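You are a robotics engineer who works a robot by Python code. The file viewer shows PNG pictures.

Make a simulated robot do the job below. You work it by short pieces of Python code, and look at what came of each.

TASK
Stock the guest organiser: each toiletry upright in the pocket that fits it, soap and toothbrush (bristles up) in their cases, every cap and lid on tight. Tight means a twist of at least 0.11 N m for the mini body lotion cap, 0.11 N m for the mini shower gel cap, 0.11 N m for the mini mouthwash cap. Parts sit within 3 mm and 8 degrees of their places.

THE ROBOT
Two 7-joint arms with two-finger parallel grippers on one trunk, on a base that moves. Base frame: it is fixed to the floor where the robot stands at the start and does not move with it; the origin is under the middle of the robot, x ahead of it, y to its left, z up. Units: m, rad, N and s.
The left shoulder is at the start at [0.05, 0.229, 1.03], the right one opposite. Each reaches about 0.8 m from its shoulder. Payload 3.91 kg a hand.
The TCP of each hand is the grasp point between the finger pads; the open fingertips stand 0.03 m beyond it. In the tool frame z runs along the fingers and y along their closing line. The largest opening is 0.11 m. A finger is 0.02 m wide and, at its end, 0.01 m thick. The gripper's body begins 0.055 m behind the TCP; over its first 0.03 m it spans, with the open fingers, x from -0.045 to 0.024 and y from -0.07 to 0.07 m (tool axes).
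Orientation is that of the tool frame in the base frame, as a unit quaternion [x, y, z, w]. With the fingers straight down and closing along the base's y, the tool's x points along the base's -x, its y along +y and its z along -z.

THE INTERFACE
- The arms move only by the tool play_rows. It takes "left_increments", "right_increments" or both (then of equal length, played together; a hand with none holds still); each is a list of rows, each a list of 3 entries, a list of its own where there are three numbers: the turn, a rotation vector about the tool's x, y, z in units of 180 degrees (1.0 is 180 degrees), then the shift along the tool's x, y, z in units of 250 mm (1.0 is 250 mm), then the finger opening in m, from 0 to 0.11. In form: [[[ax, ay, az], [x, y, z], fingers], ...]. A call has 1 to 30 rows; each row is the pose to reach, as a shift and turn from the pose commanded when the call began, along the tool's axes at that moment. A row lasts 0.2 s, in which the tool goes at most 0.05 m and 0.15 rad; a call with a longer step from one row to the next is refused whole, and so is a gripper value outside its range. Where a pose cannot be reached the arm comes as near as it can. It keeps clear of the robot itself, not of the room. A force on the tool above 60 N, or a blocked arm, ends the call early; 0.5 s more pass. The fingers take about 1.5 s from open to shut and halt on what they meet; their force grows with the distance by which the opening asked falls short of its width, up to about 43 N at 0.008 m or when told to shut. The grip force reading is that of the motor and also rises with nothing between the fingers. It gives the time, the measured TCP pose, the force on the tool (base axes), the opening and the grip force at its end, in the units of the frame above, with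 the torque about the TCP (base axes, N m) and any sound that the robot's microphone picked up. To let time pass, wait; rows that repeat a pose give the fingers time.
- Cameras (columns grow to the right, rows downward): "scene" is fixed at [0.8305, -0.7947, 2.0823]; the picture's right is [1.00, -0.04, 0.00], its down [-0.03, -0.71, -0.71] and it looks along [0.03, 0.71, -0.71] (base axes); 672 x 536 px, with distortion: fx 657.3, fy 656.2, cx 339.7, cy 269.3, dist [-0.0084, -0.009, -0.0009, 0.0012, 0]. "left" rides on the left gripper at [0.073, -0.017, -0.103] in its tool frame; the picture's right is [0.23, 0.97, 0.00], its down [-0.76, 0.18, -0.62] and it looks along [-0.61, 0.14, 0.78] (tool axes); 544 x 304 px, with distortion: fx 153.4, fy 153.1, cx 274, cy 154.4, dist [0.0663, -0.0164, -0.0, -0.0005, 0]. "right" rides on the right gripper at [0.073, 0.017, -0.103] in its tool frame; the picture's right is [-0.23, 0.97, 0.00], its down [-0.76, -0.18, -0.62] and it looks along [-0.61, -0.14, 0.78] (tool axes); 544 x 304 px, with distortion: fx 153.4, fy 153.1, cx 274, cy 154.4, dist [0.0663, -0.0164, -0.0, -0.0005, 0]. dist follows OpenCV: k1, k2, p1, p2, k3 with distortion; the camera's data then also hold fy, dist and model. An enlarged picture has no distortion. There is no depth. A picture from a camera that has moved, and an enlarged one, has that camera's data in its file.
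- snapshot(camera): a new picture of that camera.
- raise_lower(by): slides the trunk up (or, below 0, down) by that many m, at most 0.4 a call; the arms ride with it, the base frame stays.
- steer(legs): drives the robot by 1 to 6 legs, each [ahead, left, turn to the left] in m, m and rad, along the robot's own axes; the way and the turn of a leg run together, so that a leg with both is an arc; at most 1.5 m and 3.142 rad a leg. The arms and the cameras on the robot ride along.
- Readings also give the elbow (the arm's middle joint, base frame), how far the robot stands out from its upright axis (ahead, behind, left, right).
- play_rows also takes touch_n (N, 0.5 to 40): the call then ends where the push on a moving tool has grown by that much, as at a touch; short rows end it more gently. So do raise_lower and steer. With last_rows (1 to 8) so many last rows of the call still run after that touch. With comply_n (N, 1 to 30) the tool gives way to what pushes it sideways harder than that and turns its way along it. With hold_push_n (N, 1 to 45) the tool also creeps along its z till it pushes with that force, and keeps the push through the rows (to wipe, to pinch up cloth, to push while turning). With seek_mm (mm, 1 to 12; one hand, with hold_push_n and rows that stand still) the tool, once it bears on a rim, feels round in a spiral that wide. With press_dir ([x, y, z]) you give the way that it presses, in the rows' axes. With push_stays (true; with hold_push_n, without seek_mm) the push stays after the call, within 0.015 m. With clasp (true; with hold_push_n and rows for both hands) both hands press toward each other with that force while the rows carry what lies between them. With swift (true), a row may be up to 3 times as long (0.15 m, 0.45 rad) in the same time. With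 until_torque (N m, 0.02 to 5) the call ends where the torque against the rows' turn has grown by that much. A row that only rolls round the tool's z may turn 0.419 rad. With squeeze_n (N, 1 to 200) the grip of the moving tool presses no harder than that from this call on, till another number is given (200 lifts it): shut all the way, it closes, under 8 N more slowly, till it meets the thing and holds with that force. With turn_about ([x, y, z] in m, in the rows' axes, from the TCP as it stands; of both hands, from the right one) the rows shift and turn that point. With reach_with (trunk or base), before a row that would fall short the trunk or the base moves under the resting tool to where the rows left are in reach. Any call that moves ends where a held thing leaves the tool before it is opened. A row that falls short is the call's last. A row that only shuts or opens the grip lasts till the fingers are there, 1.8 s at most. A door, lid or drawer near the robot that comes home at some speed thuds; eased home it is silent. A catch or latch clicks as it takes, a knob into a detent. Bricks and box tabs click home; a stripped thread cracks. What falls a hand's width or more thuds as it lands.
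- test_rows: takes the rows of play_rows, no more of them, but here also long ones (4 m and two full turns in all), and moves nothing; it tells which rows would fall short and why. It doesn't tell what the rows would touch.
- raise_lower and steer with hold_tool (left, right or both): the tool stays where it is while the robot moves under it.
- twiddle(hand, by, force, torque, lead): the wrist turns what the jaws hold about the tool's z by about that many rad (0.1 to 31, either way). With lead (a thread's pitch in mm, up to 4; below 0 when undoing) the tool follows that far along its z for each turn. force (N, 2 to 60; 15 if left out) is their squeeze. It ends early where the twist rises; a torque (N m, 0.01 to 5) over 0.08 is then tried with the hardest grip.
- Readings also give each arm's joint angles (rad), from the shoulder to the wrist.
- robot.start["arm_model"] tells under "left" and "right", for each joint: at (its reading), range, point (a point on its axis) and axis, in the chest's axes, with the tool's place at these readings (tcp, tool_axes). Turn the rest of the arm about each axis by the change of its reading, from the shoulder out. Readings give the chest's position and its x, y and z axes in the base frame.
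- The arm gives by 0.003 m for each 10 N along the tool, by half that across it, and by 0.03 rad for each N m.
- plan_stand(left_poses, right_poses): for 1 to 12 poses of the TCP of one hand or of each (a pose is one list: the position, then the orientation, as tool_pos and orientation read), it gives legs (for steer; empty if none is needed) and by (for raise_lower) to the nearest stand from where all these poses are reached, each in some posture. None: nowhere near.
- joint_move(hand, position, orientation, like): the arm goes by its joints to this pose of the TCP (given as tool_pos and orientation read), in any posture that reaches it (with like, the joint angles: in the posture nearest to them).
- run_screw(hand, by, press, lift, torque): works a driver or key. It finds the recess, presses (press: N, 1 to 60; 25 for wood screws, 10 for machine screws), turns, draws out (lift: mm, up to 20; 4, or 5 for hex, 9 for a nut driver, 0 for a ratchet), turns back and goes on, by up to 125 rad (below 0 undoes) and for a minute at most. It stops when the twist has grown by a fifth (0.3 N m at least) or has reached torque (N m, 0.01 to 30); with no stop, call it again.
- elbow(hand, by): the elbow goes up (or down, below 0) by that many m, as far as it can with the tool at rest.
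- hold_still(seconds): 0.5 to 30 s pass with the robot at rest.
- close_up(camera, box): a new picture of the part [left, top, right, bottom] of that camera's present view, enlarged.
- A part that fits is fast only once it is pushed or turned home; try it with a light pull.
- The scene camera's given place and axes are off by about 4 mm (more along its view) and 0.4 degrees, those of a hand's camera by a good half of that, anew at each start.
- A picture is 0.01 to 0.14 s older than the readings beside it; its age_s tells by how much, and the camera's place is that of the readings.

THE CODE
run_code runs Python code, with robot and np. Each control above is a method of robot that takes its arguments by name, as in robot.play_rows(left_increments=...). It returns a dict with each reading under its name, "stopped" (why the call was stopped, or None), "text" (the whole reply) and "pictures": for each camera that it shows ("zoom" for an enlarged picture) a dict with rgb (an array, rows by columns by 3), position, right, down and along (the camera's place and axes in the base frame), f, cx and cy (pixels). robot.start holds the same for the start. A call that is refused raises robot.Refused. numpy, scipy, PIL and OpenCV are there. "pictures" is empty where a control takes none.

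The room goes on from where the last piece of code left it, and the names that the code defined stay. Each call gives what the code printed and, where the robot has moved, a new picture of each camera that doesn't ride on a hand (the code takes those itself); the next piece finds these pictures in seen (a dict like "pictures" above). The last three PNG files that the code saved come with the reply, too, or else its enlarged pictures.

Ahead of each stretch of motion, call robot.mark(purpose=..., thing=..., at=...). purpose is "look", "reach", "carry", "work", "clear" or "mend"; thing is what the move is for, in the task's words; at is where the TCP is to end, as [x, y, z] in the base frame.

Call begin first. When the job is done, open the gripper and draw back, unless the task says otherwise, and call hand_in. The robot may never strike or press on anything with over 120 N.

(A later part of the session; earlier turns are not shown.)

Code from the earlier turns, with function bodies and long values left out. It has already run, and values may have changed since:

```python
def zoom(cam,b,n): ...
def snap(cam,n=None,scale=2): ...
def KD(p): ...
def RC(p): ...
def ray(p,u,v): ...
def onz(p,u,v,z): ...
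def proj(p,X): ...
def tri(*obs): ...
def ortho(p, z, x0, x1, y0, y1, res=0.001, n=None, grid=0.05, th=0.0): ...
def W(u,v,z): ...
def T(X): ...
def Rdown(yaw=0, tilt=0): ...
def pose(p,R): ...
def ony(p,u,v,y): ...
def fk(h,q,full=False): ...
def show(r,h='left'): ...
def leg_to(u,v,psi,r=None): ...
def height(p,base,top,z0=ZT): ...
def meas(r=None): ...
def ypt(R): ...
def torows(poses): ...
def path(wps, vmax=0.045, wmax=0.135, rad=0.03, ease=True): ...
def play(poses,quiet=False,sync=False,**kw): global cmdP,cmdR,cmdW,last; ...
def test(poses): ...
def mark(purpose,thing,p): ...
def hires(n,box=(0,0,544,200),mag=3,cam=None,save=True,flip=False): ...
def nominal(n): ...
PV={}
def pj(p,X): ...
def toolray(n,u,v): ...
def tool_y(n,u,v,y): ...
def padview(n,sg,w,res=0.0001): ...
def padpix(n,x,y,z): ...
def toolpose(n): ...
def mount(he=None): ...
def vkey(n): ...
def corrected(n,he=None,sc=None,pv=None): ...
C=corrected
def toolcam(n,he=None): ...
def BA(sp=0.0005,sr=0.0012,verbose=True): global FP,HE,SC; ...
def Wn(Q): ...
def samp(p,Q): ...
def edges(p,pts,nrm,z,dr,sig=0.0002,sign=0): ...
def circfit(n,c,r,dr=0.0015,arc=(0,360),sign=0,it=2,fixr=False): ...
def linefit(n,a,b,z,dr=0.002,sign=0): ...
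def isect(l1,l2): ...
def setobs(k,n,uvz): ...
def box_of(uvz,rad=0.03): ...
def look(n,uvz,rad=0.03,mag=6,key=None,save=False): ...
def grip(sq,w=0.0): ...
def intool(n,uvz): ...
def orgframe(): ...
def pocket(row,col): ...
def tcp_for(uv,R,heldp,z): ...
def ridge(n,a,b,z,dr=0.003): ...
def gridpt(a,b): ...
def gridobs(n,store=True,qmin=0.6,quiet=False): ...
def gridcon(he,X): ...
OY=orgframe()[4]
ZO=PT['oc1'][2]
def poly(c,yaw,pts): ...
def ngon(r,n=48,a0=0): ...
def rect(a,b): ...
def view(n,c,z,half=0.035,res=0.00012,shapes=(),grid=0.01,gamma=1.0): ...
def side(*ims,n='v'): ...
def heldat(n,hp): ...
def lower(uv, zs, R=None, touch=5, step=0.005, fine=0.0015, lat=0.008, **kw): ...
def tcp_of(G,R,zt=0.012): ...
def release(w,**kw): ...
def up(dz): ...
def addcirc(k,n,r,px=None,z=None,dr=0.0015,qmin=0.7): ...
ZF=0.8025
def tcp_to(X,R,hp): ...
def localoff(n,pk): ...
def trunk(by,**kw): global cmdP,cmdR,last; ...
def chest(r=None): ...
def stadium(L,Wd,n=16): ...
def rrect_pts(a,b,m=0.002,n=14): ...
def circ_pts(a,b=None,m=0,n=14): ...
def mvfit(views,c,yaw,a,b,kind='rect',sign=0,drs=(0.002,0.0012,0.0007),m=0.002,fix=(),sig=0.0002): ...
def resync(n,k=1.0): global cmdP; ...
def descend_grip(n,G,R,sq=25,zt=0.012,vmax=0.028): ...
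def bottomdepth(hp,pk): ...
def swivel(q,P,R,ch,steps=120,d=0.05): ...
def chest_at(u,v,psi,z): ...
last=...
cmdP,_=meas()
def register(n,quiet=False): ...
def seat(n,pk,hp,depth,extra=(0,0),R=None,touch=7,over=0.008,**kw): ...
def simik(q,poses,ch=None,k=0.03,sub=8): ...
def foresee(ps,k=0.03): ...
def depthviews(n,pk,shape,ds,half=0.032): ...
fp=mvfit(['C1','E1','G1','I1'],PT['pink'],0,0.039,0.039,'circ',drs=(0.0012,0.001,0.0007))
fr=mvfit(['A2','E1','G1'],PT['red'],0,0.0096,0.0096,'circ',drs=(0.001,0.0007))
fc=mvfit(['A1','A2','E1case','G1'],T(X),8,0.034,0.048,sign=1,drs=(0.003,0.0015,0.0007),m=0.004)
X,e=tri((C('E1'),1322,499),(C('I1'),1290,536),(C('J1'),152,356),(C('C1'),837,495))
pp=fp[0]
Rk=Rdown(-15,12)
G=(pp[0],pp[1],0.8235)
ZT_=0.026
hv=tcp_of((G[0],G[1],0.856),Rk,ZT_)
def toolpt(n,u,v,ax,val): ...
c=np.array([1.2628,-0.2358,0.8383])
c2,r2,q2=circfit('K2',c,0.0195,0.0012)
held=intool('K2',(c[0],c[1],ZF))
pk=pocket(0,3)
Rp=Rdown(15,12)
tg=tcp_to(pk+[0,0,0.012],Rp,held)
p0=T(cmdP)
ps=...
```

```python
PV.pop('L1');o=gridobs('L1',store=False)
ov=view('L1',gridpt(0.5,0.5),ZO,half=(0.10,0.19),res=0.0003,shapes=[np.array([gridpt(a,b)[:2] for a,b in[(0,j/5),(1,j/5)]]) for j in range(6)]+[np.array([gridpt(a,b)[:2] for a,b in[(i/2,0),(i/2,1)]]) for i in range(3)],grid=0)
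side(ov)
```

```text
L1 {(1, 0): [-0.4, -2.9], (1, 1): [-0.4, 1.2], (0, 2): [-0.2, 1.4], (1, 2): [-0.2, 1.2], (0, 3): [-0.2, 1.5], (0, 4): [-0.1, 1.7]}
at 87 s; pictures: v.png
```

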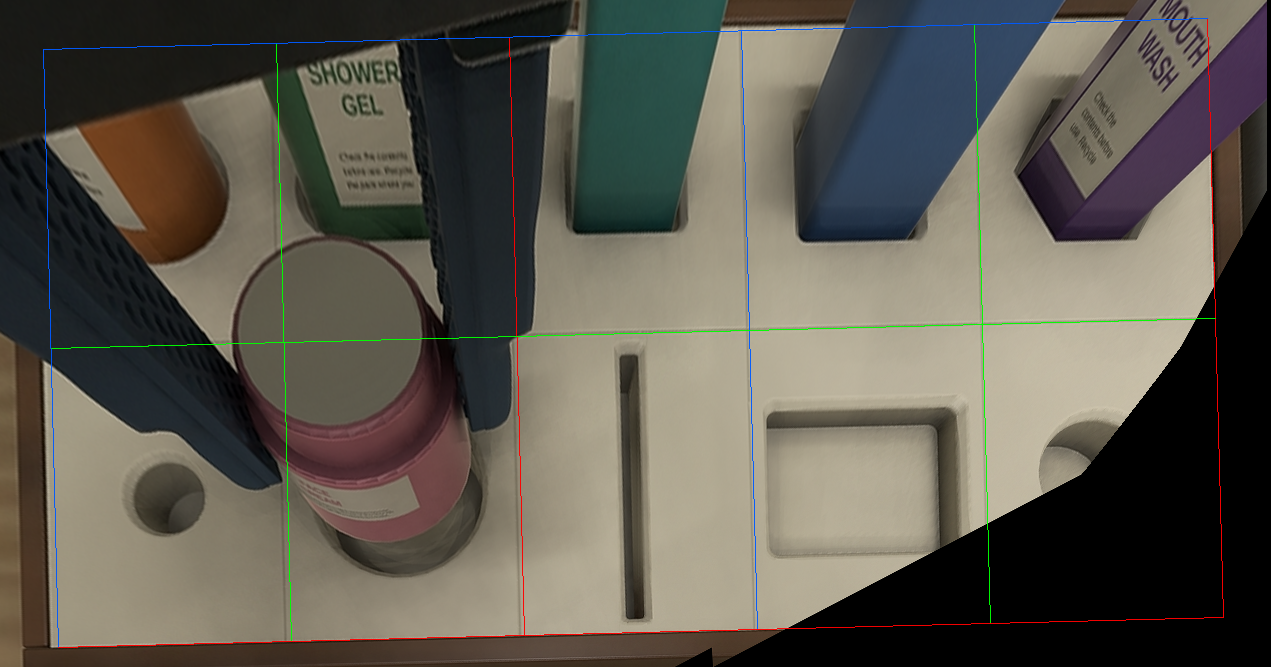

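```python
_gridobs=gridobs
def gridobs(n,store=False,qmin=0.6,quiet=False):
    o=_gridobs(n,False,qmin,True);p=C(n)
    def inside(k):
        Q=gridpt(k[0]/2,k[1]/5)+np.array([[[a,b,0] for a in(-.005,0,.005)] for b in(-.005,0,.005)]);return samp(p,Q).mean(2).min()>12
    o={k:v for k,v in o.items() if inside(k)}
    if len(o)>2:
        m=np.median(list(o.values()),0);o={k:v for k,v in o.items() if np.linalg.norm(v-m)<0.0014}
    if not quiet: print(n,{k:np.round(v*1000,1).tolist() for k,v in o.items()})
    return o
d=seat('L1',pk,held,0.012,over=0.003)
rd=fr[0];Rr=Rdown(-35,10);ZT_=0.02
G=(rd[0],rd[1],0.833);hv=tcp_of((G[0],G[1],0.88),Rr,ZT_)
if d>0.0095:
    mark('clear','face cream jar',up(0.05))
    release(0.058,quiet=True)
    ps=path([(up(0.055),None,None),((1.14,-0.02,0.935),Rdown(-8,11),0.048),((hv[0],hv[1],0.925),Rr,0.038),(hv,None,None)],rad=0.04)
    if foresee(ps)>1.0:
        mark('reach','lip salve',tcp_of(G,Rr,ZT_))
        play(ps)
        hires('M1',(0,0,544,210),3)
        look('M1z',(G[0],G[1],0.84),0.03,key='M1',save=True)
        c,r,q=circfit('M1z',rd,0.0048,0.0015);print(rd,c,r,q)
```

```text
reg L1 4 [ 0.2294 -1.4169 -0.2704] [-0.0145 -0.0098  0.0937] rms px 0.09
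off [0.0136 0.0271] corr [-0.0853 -0.5683] gap 10.667149976737345 expect z 0.8701868128381205
elbow [0.8658 0.1755 1.2417]
NO TOUCH bottom at [1.1445 0.1922 0.8212] depth 14.4 F [-1.213   0.5086 -0.4   ] w 0.0464
lowest elbow [ 0.9584 -0.1556  1.2226] end q [-0.8083  2.2317 -0.1059  1.102   2.503  -0.8809  0.3562] end elbow [ 0.9584 -0.1556  1.2226] margins [0.34 0.08 0.54 0.72 0.12 1.1  2.59] miss 0.0 mm | 16 every row is in reach
t 93.2 stopped: None | uvz [ 1.1529 -0.3812  0.901 ] w 0.0378 gf 0.0 F [-0.315  -0.4368 -0.1   ] Tq [-0.0194  0.0048 -0.03  ]
   q [-0.812, 2.056, 0.187, 1.114, 2.129, -1.009, 0.506] elbow [ 0.9779 -0.1251  1.1958] chest [ 0.4602 -0.0265  1.1078]
   ypt [-35.1882   9.8354  -0.1458] err mm [-1.99    1.0961  1.3038] deg [-0.0246  0.2185 -0.1884] ["left joints allow a turn about the tool's z of: [3.491, -2.793]"]
M1 (641, 1668, 3) 12
M1z (372, 539, 3) 2
[ 1.1578 -0.3843  0.8632] [ 1.1583 -0.3837  0.8632] 0.0047719059000851305 1.0
at 93 s; pictures: scene, M1.png, M1z.png
```

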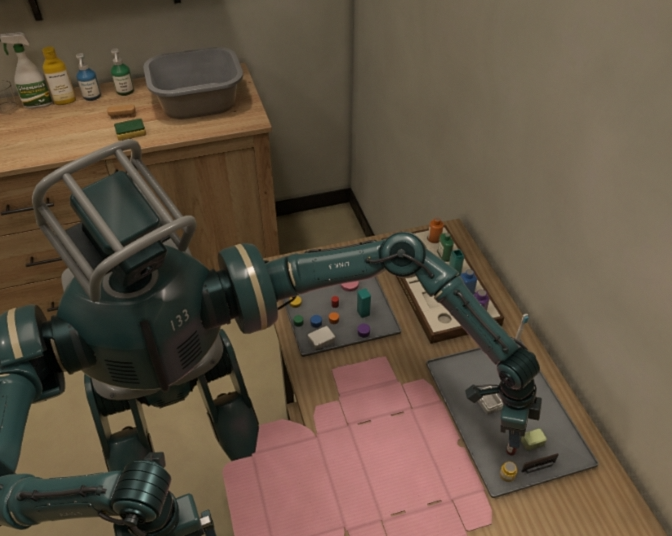

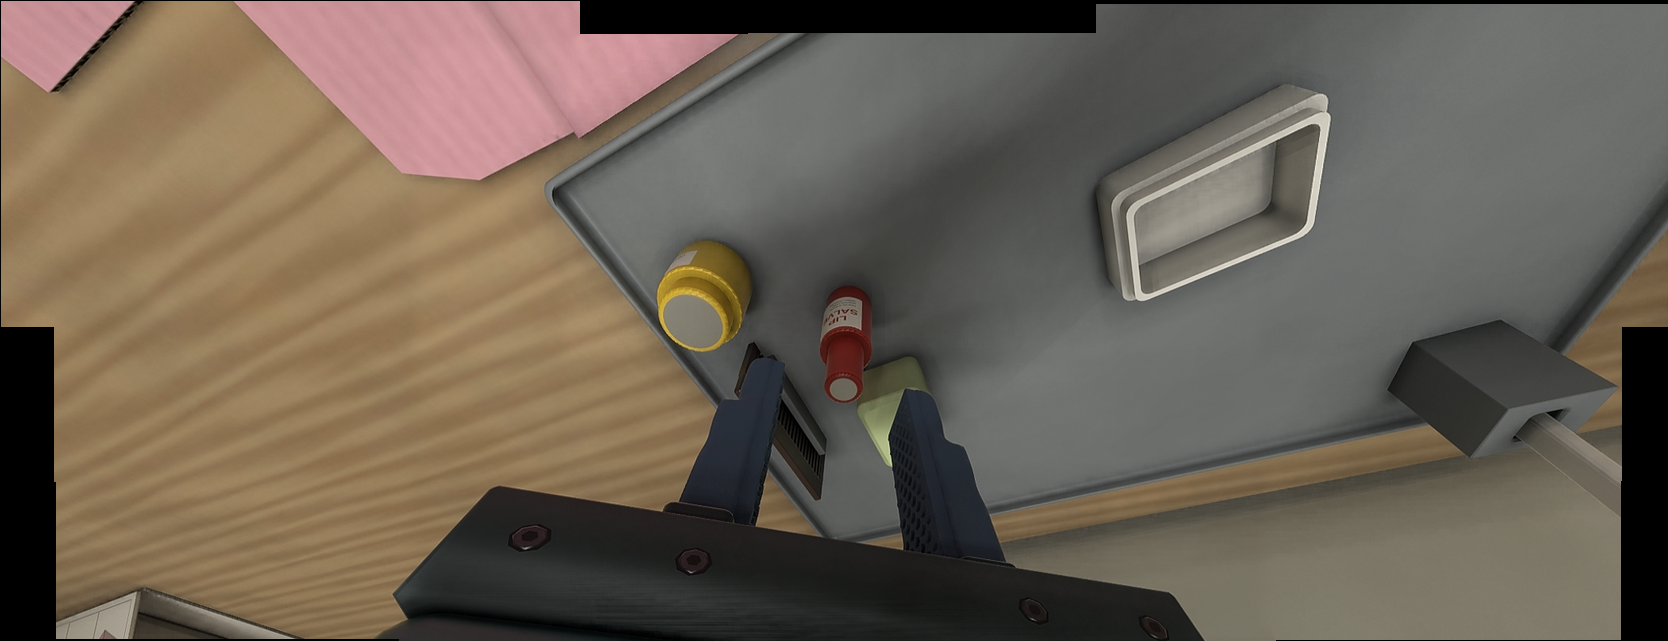

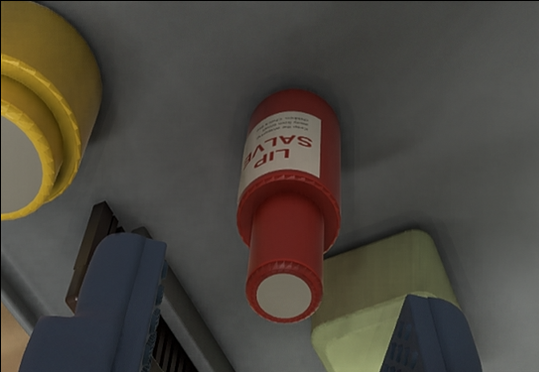

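```python
ZF=0.8040
def descend_grip(n,G,R,sq=25,zt=0.012,vmax=0.028,w=None):
    print('resync',resync(n,0.6))
    play(path([(tcp_of(G,R,zt),R,w)],vmax=vmax),quiet=True)
    grip(sq)
descend_grip('M1z',(c[0],c[1],0.836),Rr,sq=15,zt=ZT_,w=0.033)
look('M2',(c[0],c[1],0.84),0.03,save=True)
c2,r2,q2=circfit('M2',c,0.0048,0.0015);print(c2,r2,q2)
held=intool('M2',(c[0],c[1],ZF));print(held*1000,intool('M2',(c2[0],c2[1],ZF))*1000);held[1]=0
pk=pocket(0,4);Rp=Rdown(20,10);tg=tcp_to(pk+[0,0,0.012],Rp,held);print(tg)
p0=T(cmdP)
ps=path([((p0[0],p0[1]+0.002,0.925),None,None),((1.16,-0.02,0.945),Rdown(-5,10),None),((1.15,0.20,0.94),Rdown(15,10),None),((tg[0],tg[1],tg[2]+0.03),Rp,None),(tg,None,None)],rad=0.035)
if foresee(ps)>1.0 and 0.017<last['left_width']<0.023:
    mark('carry','lip salve',(tg[0],tg[1],tg[2]-0.028))
    play(ps)
    hires('N1',(0,0,544,210),3)
    look('N1z',pk,0.03,key='N1');register('N1')
    wd=last['left_width']+0.0005
    b=heldat('N1z',held);yw=ypt(C('N1z')['tr']);print(pk,b,yw)
    side(view('N1z',pk,ZO,half=0.025,shapes=[poly(pk,OY,ngon(0.011)),poly(pk,OY,ngon(0.013))]),view('N1z',b,b[2]+0.001,half=0.025,shapes=[poly(b,0,ngon(wd/2))]))
```

```text
resync [-2.0421  1.0744  0.9582]
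t 96.1 stopped: None | uvz [ 1.1559 -0.3817  0.857 ] w 0.019 gf 12.4 F [ 0.2427 -0.2666 -0.2   ] Tq [0.0121 0.0073 0.03  ]
   q [-0.976, 2.054, 0.246, 1.075, 2.164, -0.92, 0.487] elbow [ 0.9831 -0.1341  1.1774] chest [ 0.4601 -0.0265  1.1078]
   ypt [-35.1882   9.8354  -0.1458] err mm [0.4582 0.0469 1.3038] deg [-0.0246  0.2185 -0.1884] ["left joints allow a turn about the tool's z of: [3.491, -2.793]"]
M2 (393, 540, 3) 2
[ 1.1579 -0.3833  0.8632] 0.004725132836859747 1.0
[ 5.5414 -0.1618 52.3274] [ 6.0687 -0.0834 52.2353]
(np.float64(1.1392564277175976), np.float64(0.2610491540220409), np.float64(0.9000790929034681))
lowest elbow [ 0.9824 -0.1278  1.1857] end q [ 0.796   2.4414 -2.1855  1.3119  2.7194 -0.731  -0.0095] end elbow [0.8795 0.1556 1.258 ] margins [0.27 0.06 0.38 0.82 0.11 0.88 2.28] miss 0.1 mm | 18 every row is in reach
t 100.2 stopped: None | uvz [1.1406 0.2594 0.9007] w 0.019 gf 12.2 F [-0.9703  0.2419 -0.5   ] Tq [-0.017  -0.0267  0.    ]
   q [0.997, 2.538, -2.047, 1.312, 2.306, -0.852, 0.222] elbow [0.853  0.1921 1.2309] chest [ 0.4592 -0.025   1.1081]
   ypt [19.9665  9.9769  0.0716] err mm [ 1.3703 -1.6876  0.6209] deg [ 0.0594  0.0462 -0.0335] ["left joints allow a turn about the tool's z of: [3.142, -2.967]"]
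N1 (641, 1668, 3) 12
N1z (406, 539, 3) 2
reg N1 5 [ 0.2447 -1.7782  0.2015] [-0.0236  0.0163  0.0271] rms px 0.16
[1.1427 0.2623 0.8356] [1.144  0.2599 0.8484] [19.9859  9.9988  0.1195]
at 100 s; pictures: scene, M2.png, N1.png, v.png
```

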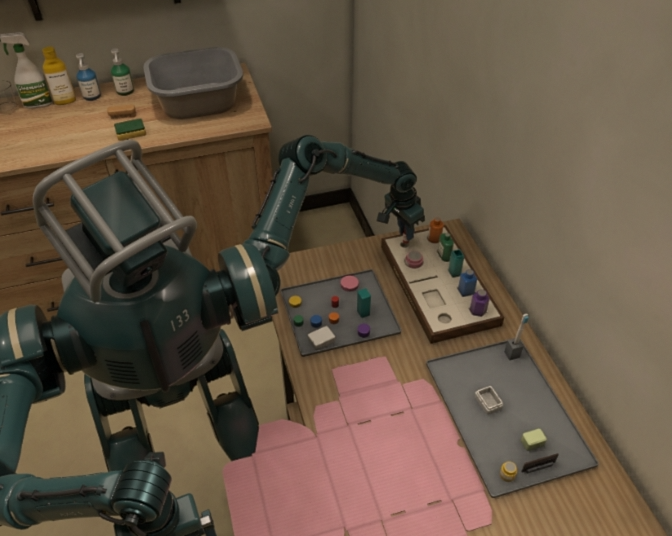

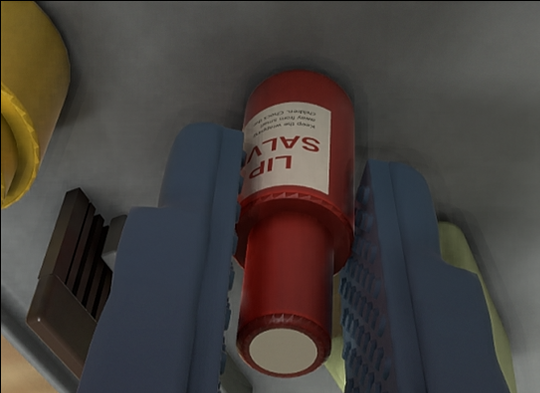

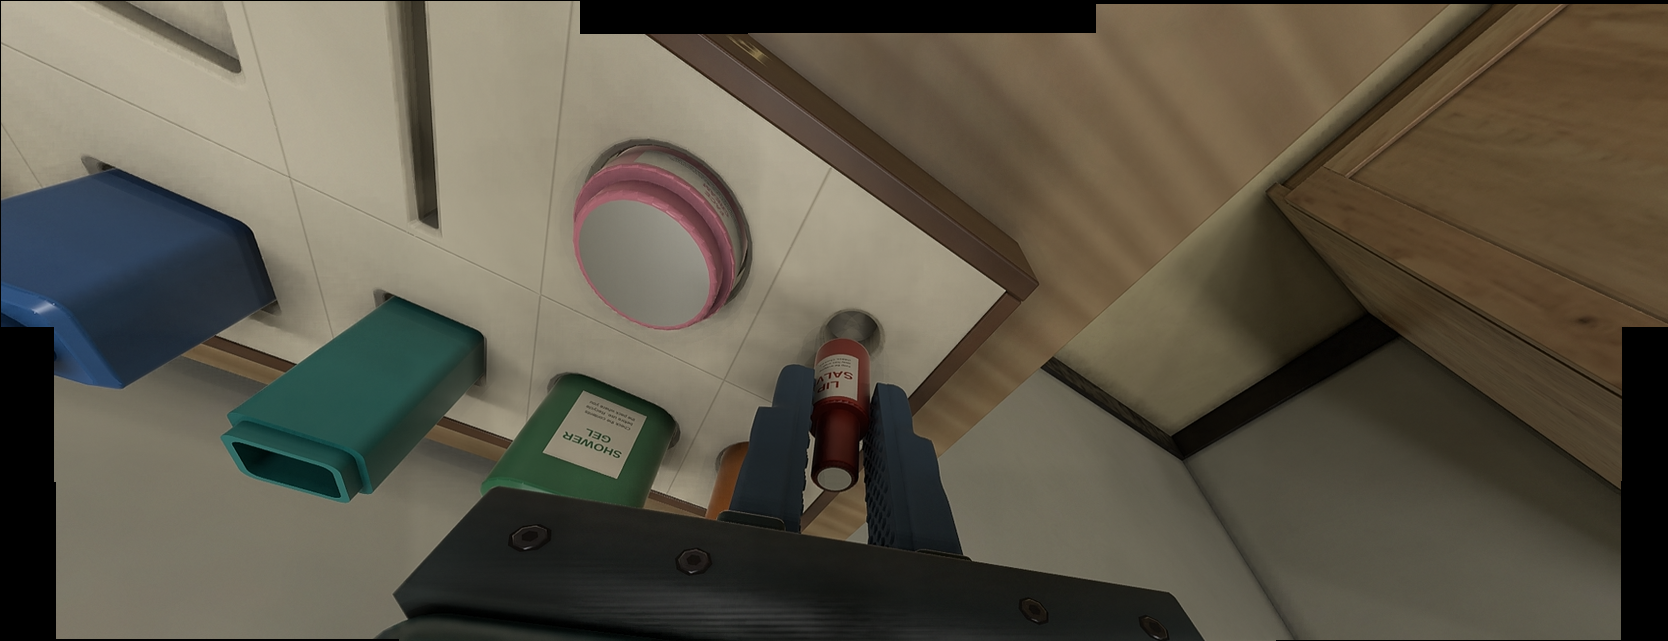

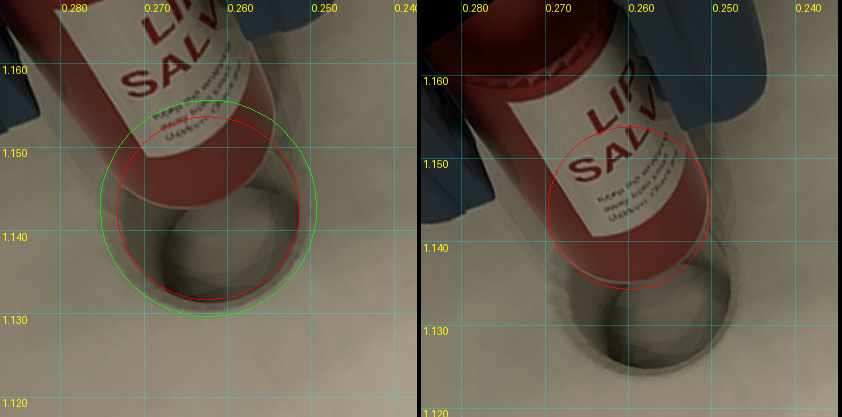

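```python
d=seat('N1',pk,held,0.016,over=0.004,touch=6)
sc_=fc[0];Rs=Rdown(fc[1],0);ZT_=0.03
G=(sc_[0],sc_[1],0.8135);hv=tcp_of((G[0],G[1],0.845),Rs,ZT_)
if d>0.013:
    mark('clear','lip salve',up(0.06))
    release(0.034,quiet=True)
    ps=path([(up(0.065),None,None),((1.145,-0.05,0.935),Rdown(12,4),0.06),((hv[0],hv[1],0.905),Rs,0.074),(hv,None,None)],rad=0.04)
    if foresee(ps)>1.0:
        mark('reach','soap case',tcp_of(G,Rs,ZT_))
        play(ps)
        hires('O1',(0,0,544,210),3)
        look('O1z',(G[0],G[1],0.82),0.04,key='O1',save=True)
        f1=mvfit(['O1z'],sc_,fc[1],fc[2],fc[3],sign=1,m=0.004,fix=(2,))
        f2=mvfit(['O1z','A1','M1','E1case'],sc_,fc[1],fc[2],fc[3],sign=1,m=0.004)
        side(view('O1z',f1[0],f1[0][2],shapes=[poly(f1[0],f1[1],rect(f1[2],f1[3]))]))
```

```text
reg N1 5 [ 0.2354 -1.7909  0.1996] [-0.0223  0.015   0.0325] rms px 0.15
off [-0.0294 -0.0025] corr [-1.362   2.4157] gap 12.778839254467766 expect z 0.872078953411284
elbow [0.8602 0.1943 1.2166]
stopped bottom at [1.1409 0.2632 0.8198] depth 15.8 F [-0.2908 -0.3397  2.1   ] w 0.019
lowest elbow [ 0.9736 -0.091   1.2291] end q [-0.5039  2.1101 -0.4787  1.2482  2.5572 -0.9372  0.8937] end elbow [ 0.9736 -0.091   1.2291] margins [0.65 0.07 0.4  0.83 0.12 1.05 2.11] miss 0.3 mm | 15 every row is in reach
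t 107.1 stopped: None | uvz [ 1.164  -0.2559  0.8717] w 0.0737 gf 0.1 F [-0.3881  0.0968  1.2   ] Tq [-0.0073 -0.0291  0.01  ]
   q [-0.358, 1.948, -0.363, 1.237, 2.232, -1.066, 1.04] elbow [ 0.9896 -0.0576  1.1959] chest [ 0.4592 -0.0266  1.1039]
   ypt [ 7.3162 -0.3166  0.1761] err mm [ 0.8676  0.8829 -3.3   ] deg [ 0.1339  0.3366 -0.177 ] ["left joints allow a turn about the tool's z of: [4.189, -2.269]"]
O1 (641, 1668, 3) 12
O1z (541, 561, 3) 4
fit ['O1z'] [ 1.1644 -0.2557  0.8265] yaw 7.54 size [33.38 46.78] q [0.96]
fit ['O1z', 'A1', 'M1', 'E1case'] [ 1.163  -0.2567  0.8266] yaw 7.39 size [33.16 47.25] q [0.46 1.   0.5  0.91]
at 107 s; pictures: scene, O1.png, O1z.png, v.png
```

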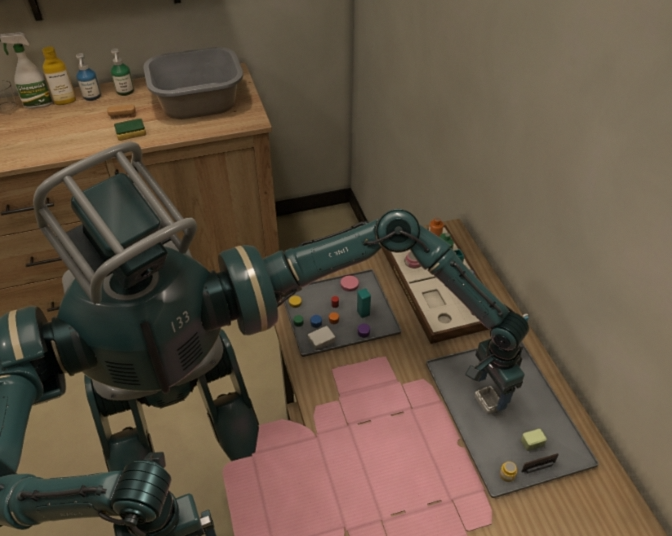

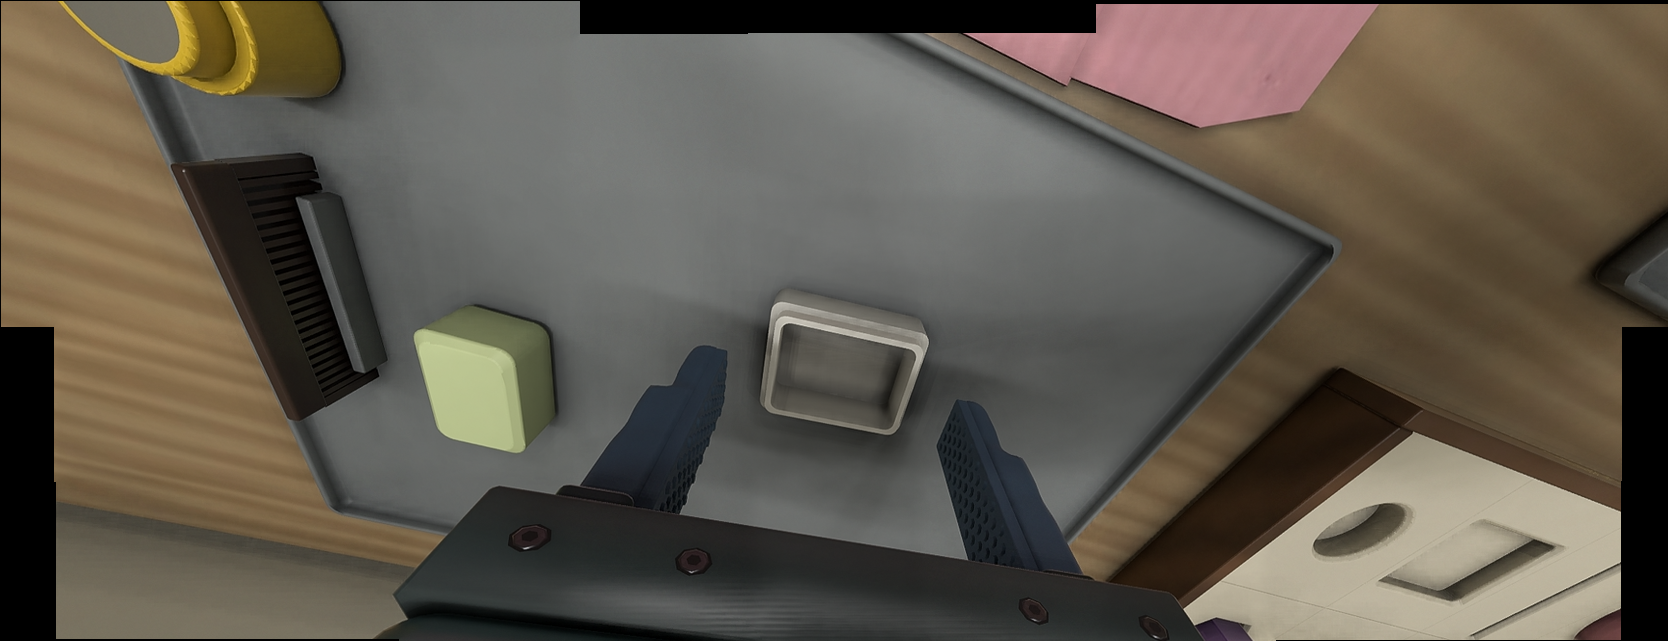

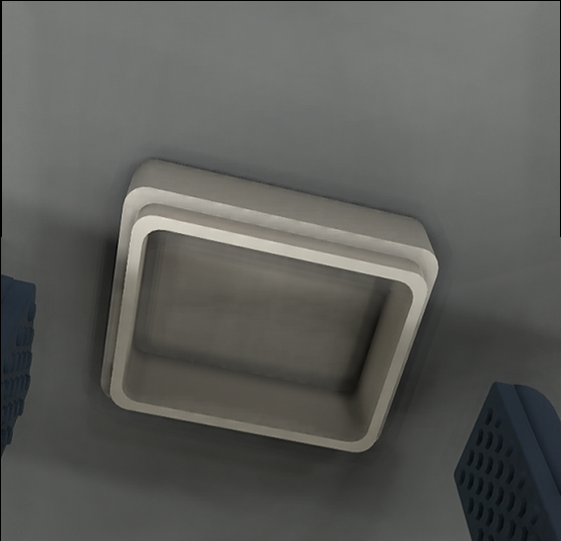

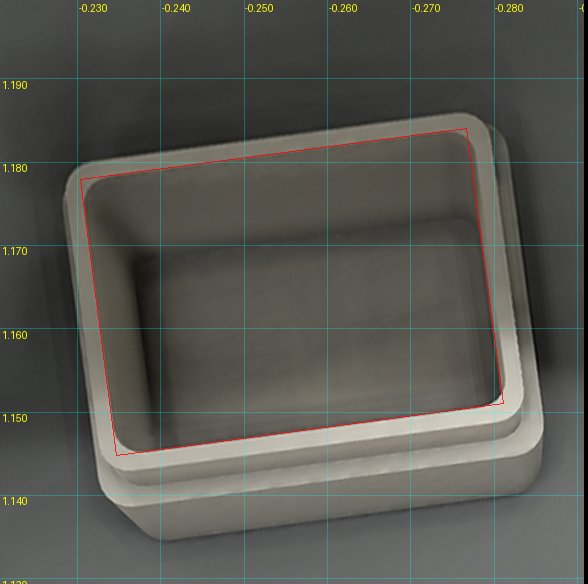

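```python
def resync(n,k=1.0):
    global cmdP
    d=C(n)['tp']-cmdP;cmdP=cmdP+d-np.clip(d*(1-k),-0.0005,0.0005);return T(d)*1000
c=f1[0].copy()
descend_grip('O1z',(c[0],c[1],0.8138),Rs,sq=20,zt=ZT_,w=0.070)
look('O2',(c[0],c[1],0.82),0.04,save=True)
f3=mvfit(['O2'],c,fc[1],fc[2],fc[3],sign=1,m=0.004,fix=(2,))
held=intool('O2',(f3[0][0],f3[0][1],ZF));print(held*1000,T(C('O2')['tp']),ypt(C('O2')['tr']))
pk=pocket(0,1);Rp=Rdown(OY,0);tg=tcp_to(pk+[0,0.0012,0.012],Rp,held);print(tg)
p0=T(cmdP)
ps=path([((p0[0],p0[1]+0.002,0.91),None,None),((tg[0],tg[1],0.915),Rp,None),(tg,None,None)],rad=0.035)
if foresee(ps)>1.0 and 0.052<last['left_width']<0.058:
    mark('carry','soap case',(tg[0],tg[1],tg[2]-0.02))
    play(ps)
    hires('P1',(0,0,544,210),3)
    look('P1z',pk,0.045,key='P1');register('P1')
    wd=last['left_width']+0.0005
    b=heldat('P1z',held);yw=ypt(C('P1z')['tr']);print(pk,b,yw)
    f4=mvfit(['P1z'],b+[0,0,0.8265-ZF],OY,fc[2],fc[3],sign=1,m=0.004,fix=(2,))
    side(view('P1z',pk,ZO,half=0.04,res=0.00014,shapes=[poly(pk,OY,rect(.043,.057)),poly(pk,OY,rect(.047,.061))]),view('P1z',b,b[2]+0.001,half=0.04,res=0.00014,shapes=[poly(b,yw[0],rect(wd-0.014,wd))]))
```

```text
resync [ 1.7168  0.1662 -3.0671]
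t 109.8 stopped: None | uvz [ 1.1631 -0.2556  0.8452] w 0.0551 gf 17.1 F [-0.4857  0.9456  0.3   ] Tq [ 0.0121 -0.0339  0.    ]
   q [-0.422, 1.902, -0.319, 1.237, 2.194, -1.016, 1.056] elbow [ 0.9932 -0.0554  1.1835] chest [ 0.4591 -0.0265  1.1039]
   ypt [ 7.204   0.0915 -0.1337] err mm [-1.3247  0.1133  1.4   ] deg [-0.1209 -0.1079 -0.2896] ["left joints allow a turn about the tool's z of: [4.189, -2.269]"]
O2 (576, 633, 3) 6
fit ['O2'] [ 1.1632 -0.2552  0.8265] yaw 7.10 size [33.39 46.49] q [0.96]
[-0.2598  0.4695 40.6864] [ 1.1629 -0.2556  0.8447] [ 7.2438  0.0722 -0.064 ]
(np.float64(1.147932505009443), np.float64(0.05340729125321742), np.float64(0.8882595668979563))
lowest elbow [ 0.9899 -0.0519  1.1949] end q [ 0.6904  2.3207 -1.6949  1.5401  2.3405 -0.8992  0.3504] end elbow [0.9126 0.1173 1.254 ] margins [0.82 0.22 0.87 0.94 0.5  0.9  1.95] miss 0.0 mm | 10 every row is in reach
t 112.2 stopped: None | uvz [1.147  0.054  0.8883] w 0.0551 gf 21.3 F [ 0.873   0.1946 -1.1   ] Tq [ 0.0146 -0.0242  0.03  ]
   q [0.621, 2.313, -1.7, 1.543, 2.421, -0.855, 0.304] elbow [0.9176 0.1055 1.2607] chest [ 0.4594 -0.0263  1.1063]
   ypt [1.4013 0.0154 0.1136] err mm [-0.8942  0.6034  0.0404] deg [ 0.1139 -0.0125 -0.0897] ["left joints allow a turn about the tool's z of: [3.491, -2.967]"]
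P1 (641, 1668, 3) 12
P1z (569, 594, 3) 6
reg P1 8 [ 0.915  -0.6644  0.2391] [-0.011   0.      0.0247] rms px 0.17
[1.1482 0.0527 0.8356] [1.1485 0.054  0.8474] [1.4714 0.0587 0.0043]
fit ['P1z'] [1.1485 0.054  0.8699] yaw 1.32 size [33.34 46.49] q [0.98]
at 112 s; pictures: scene, O2.png, P1.png, v.png
```

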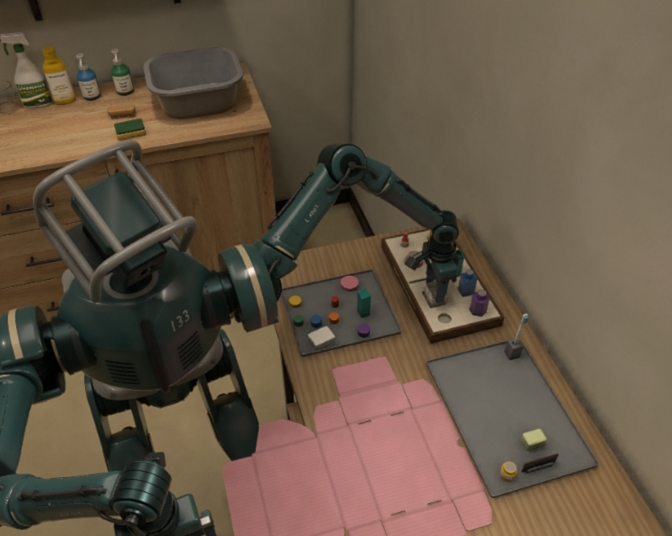

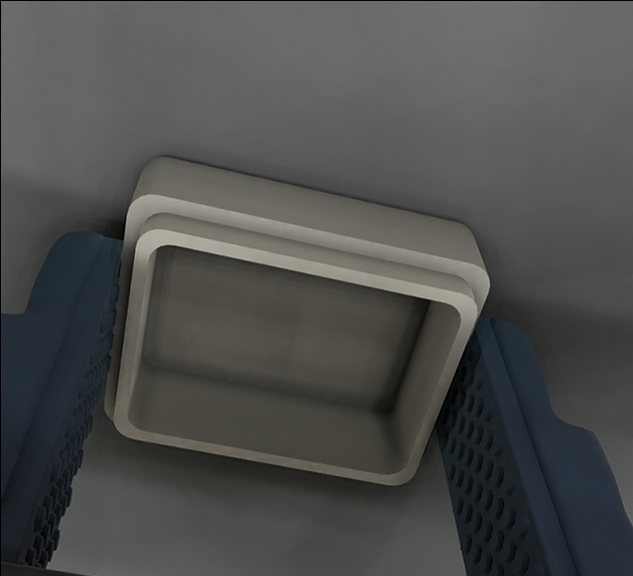

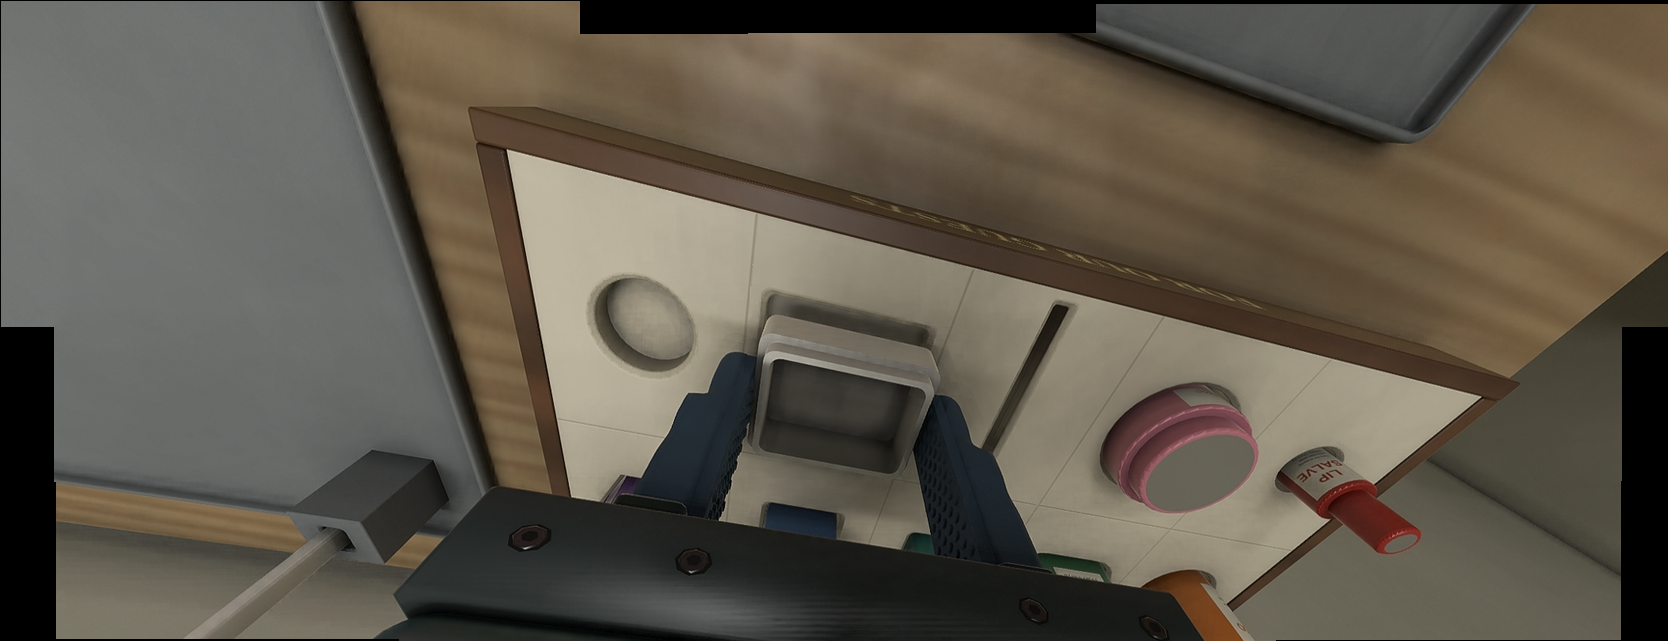

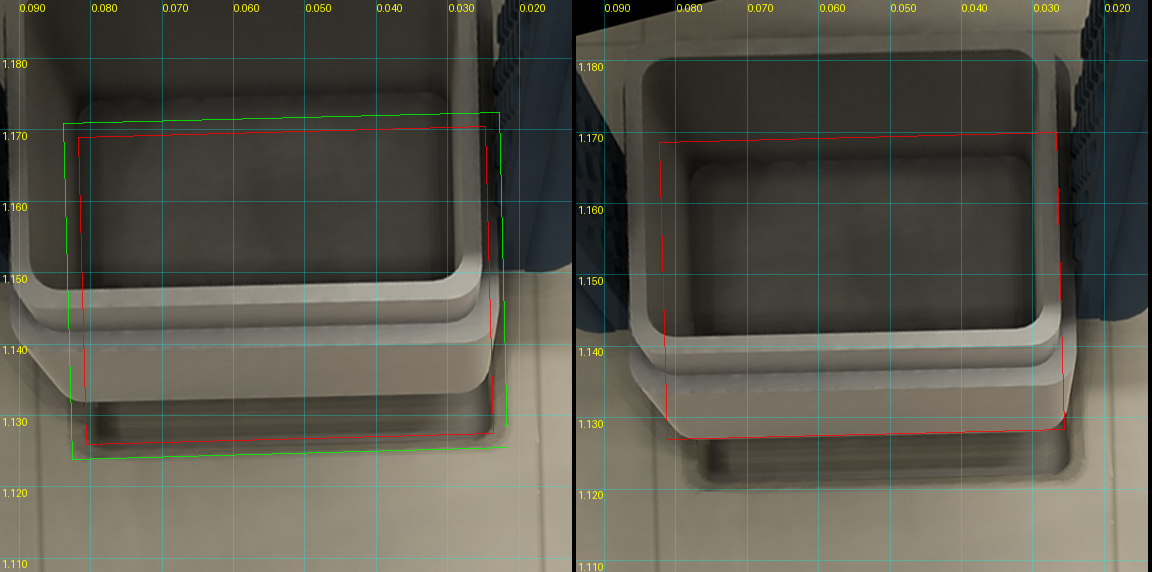

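```python
d=seat('P1',pk,held,0.008,over=0.004,touch=6)
sp=np.array([1.2115,-0.378,0.8305]);Rs=Rdown(2,13);ZT_=0.03
G=(sp[0]+0.002,sp[1],0.8195);hv=tcp_of((G[0],G[1],0.85),Rs,ZT_)
if d>0.006:
    mark('clear','soap case',up(0.04))
    release(0.066,quiet=True)
    ps=path([(up(0.05),None,None),((1.15,-0.18,0.92),Rdown(2,6),0.056),((hv[0],hv[1],0.905),Rs,0.048),(hv,None,None)],rad=0.04)
    if foresee(ps)>1.0:
        mark('reach','soap',tcp_of(G,Rs,ZT_))
        play(ps)
        hires('Q1',(0,0,544,210),3)
        look('Q1z',(G[0],G[1],0.82),0.04,key='Q1',save=True)
        side(view('Q1z',sp,0.8305,shapes=[poly(sp,2,rect(.0445,.030))]),view('Q1z',sp,ZF+0.002,shapes=[poly(sp,2,rect(.0445,.030))]))
```

```text
reg P1 8 [ 0.9197 -0.6666  0.2399] [-0.0108  0.0004  0.0258] rms px 0.17
off [0.0113 0.05  ] corr [-0.311  -1.2249] gap 11.870614108913324 expect z 0.8682592440985015
elbow [0.9225 0.1034 1.2531]
NO TOUCH bottom at [1.1485 0.0527 0.8269] depth 8.7 F [ 0.1941 -0.0484  3.9   ] w 0.0551
lowest elbow [ 0.9606 -0.1862  1.1719] end q [-1.1179  2.2297  0.0701  0.767   2.4788 -0.9994  0.9227] end elbow [ 0.9606 -0.1862  1.1719] margins [0.03 0.22 0.87 0.73 0.38 0.92 1.9 ] miss 0.0 mm | 13 every row is in reach
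t 118.0 stopped: None | uvz [ 1.2057 -0.3786  0.88  ] w 0.048 gf 0.1 F [-0.9458 -0.0734 -0.4   ] Tq [ 0.0509 -0.0024  0.01  ]
   q [-1.115, 2.206, 0.133, 0.77, 2.405, -1.023, 0.948] elbow [ 0.9639 -0.1808  1.1697] chest [ 0.4593 -0.0262  1.1064]
   ypt [ 1.9849 12.8948  0.1616] err mm [-1.041  -0.4003  0.7689] deg [ 0.1578  0.1108 -0.015 ] ["left joints allow a turn about the tool's z of: [4.014, -2.094]"]
Q1 (641, 1668, 3) 12
Q1z (473, 539, 3) 2
at 118 s; pictures: scene, Q1.png, Q1z.png, v.png
```

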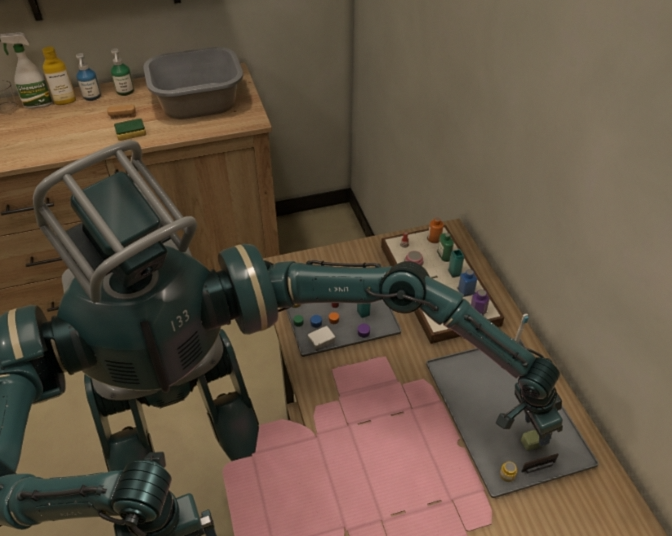

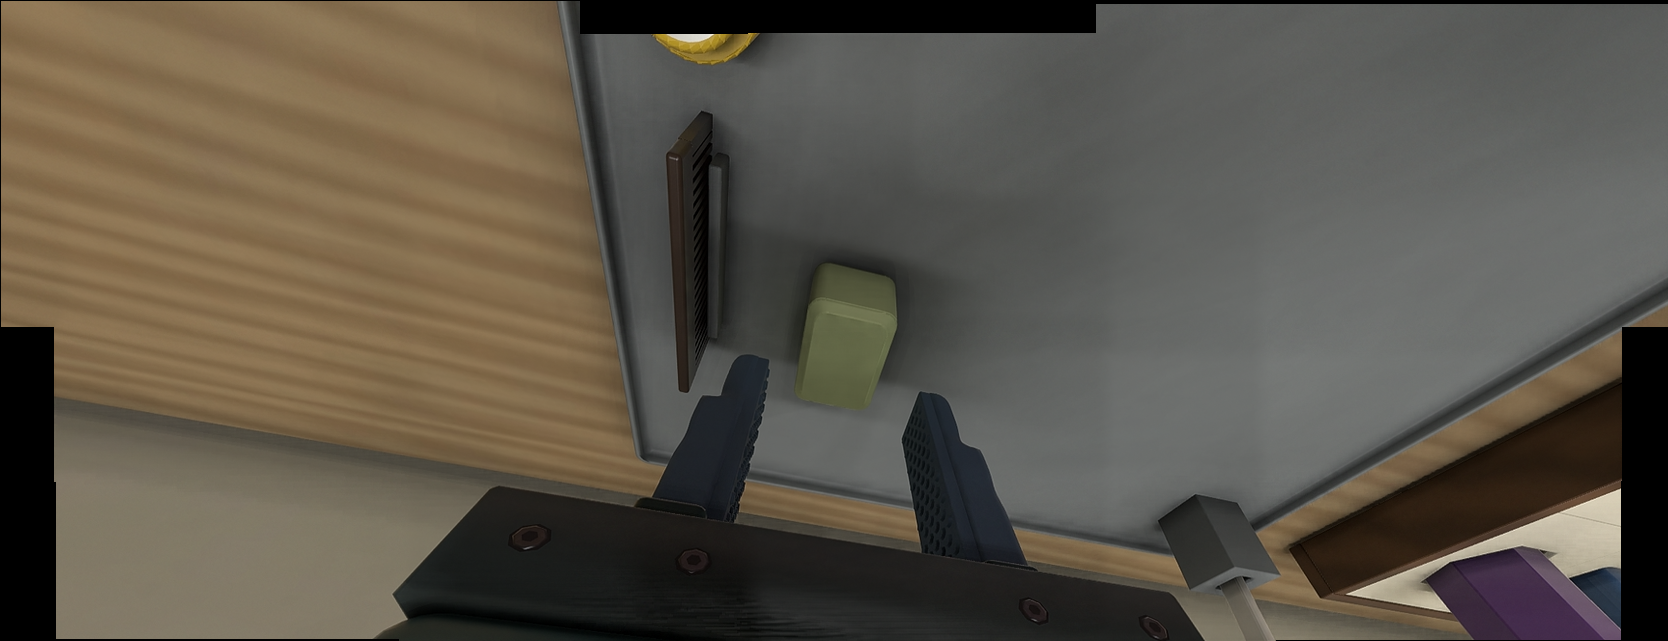

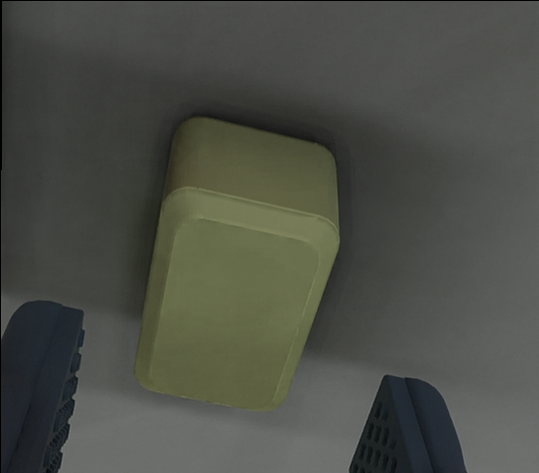

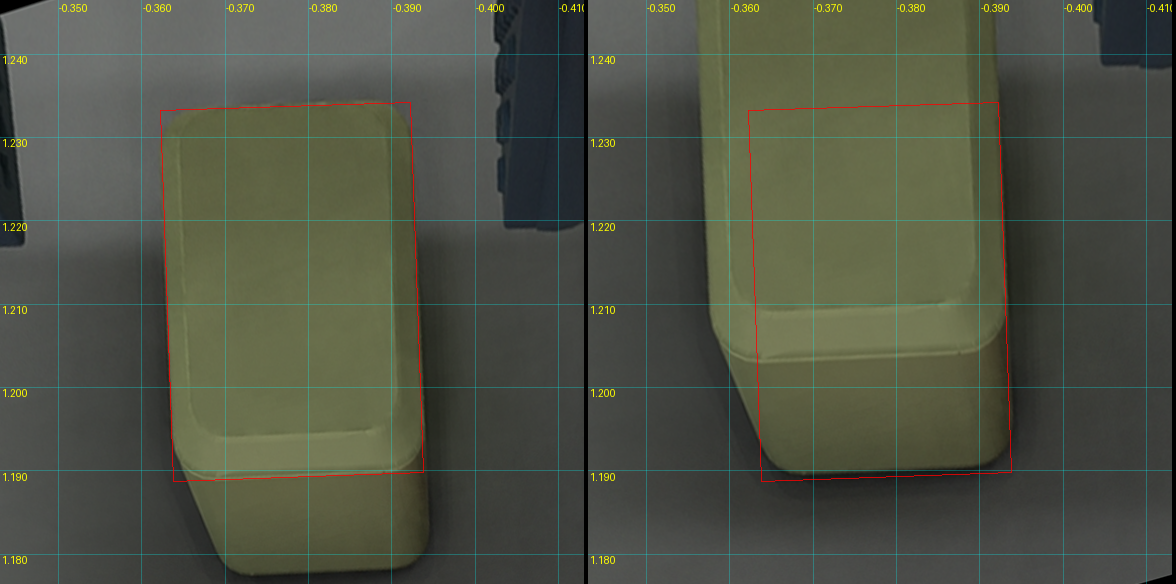

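```python
c=np.array([1.2118,-0.378,0.8305])
descend_grip('Q1z',(c[0]+0.001,c[1],0.8225),Rs,sq=15,zt=ZT_,w=0.044)
look('Q2',(c[0],c[1],0.82),0.04,save=False)
held=intool('Q2',(c[0],c[1],ZF));print(held*1000,T(C('Q2')['tp']),ypt(C('Q2')['tr']));held[1]=0
cs=pocket(0,1);cs[2]=0.850;Rp=Rdown(OY-90,13);tg=tcp_to(cs+[0,0.001,0.014],Rp,held);print(tg)
p0=T(cmdP)
ps=path([((p0[0],p0[1]+0.002,0.905),None,None),((1.155,-0.17,0.93),Rdown(-42,13),None),((tg[0],tg[1],tg[2]+0.022),Rp,None),(tg,None,None)],rad=0.035)
if foresee(ps)>1.0 and 0.027<last['left_width']<0.033:
    mark('carry','soap',(tg[0],tg[1],tg[2]-0.03))
    play(ps)
    hires('R1',(0,0,544,210),3)
    look('R1z',cs,0.045,key='R1');register('R1')
    b=heldat('R1z',held);yw=ypt(C('R1z')['tr']);print(cs,b,yw)
    side(view('R1z',cs,cs[2],half=0.04,res=0.00014,shapes=[poly(cs,OY,rect(.0333,.0468))]),view('R1z',b,b[2]+0.002,half=0.04,res=0.00014,shapes=[poly(b,yw[0],rect(.044,.030))]),view('R1z',b,b[2]+0.0265,half=0.04,res=0.00014,shapes=[poly(b,yw[0],rect(.044,.030))]))
```

```text
resync [-1.1053  0.3737  1.9269]
t 120.8 stopped: None | uvz [ 1.2062 -0.3773  0.8605] w 0.0291 gf 12.7 F [0.0968 0.3881 0.6   ] Tq [ 0.0437  0.0097 -0.02  ]
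   q [-1.162, 2.258, 0.007, 0.763, 2.583, -0.955, 0.894] elbow [ 0.9557 -0.1959  1.1677] chest [ 0.4596 -0.0263  1.1056]
   ypt [ 1.9977 12.9108  0.2743] err mm [0.1917 0.9097 8.7689] deg [ 0.2711  0.0989 -0.0021] ["left joints allow a turn about the tool's z of: [3.84, -2.094]"]
Q2 (490, 575, 3) 4
[ 7.0664 -1.6382 56.6213] [ 1.206  -0.3768  0.8608] [ 2.1765 12.8922  0.2324]
(np.float64(1.1480276985930635), np.float64(0.059533088601910686), np.float64(0.9207596763436822))
lowest elbow [ 0.9579 -0.1907  1.174 ] end q [ 1.0857  2.4438 -1.6857  1.4869  2.2363 -1.1177 -1.2752] end elbow [0.8769 0.1858 1.2084] margins [0.04 0.11 0.88 0.75 0.31 0.86 1.73] miss 0.0 mm | 15 every row is in reach
t 124.3 stopped: None | uvz [1.15   0.0573 0.929 ] w 0.0291 gf 13.1 F [-0.6306 -0.0489 -0.1   ] Tq [ 0.0194 -0.0048  0.03  ]
   q [1.07, 2.443, -1.662, 1.473, 2.255, -1.141, -1.285] elbow [0.8777 0.1833 1.2088] chest [ 0.4596 -0.0264  1.1057]
   ypt [-88.8121  13.2377  -0.291 ] err mm [ 1.9917 -2.2463  8.2403] deg [-0.2443  0.2854 -0.3026] ["left joints allow a turn about the tool's z of: [1.92, -4.538]"]
R1 (641, 1668, 3) 12
R1z (545, 566, 3) 4
reg R1 5 [0.6951 0.1001 0.0266] [-0.0075  0.0016 -0.0117] rms px 0.12
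[1.1482 0.0527 0.85  ] [1.1501 0.0518 0.8726] [-88.7842  13.2095  -0.3143]
at 124 s; pictures: scene, R1.png, v.png
```

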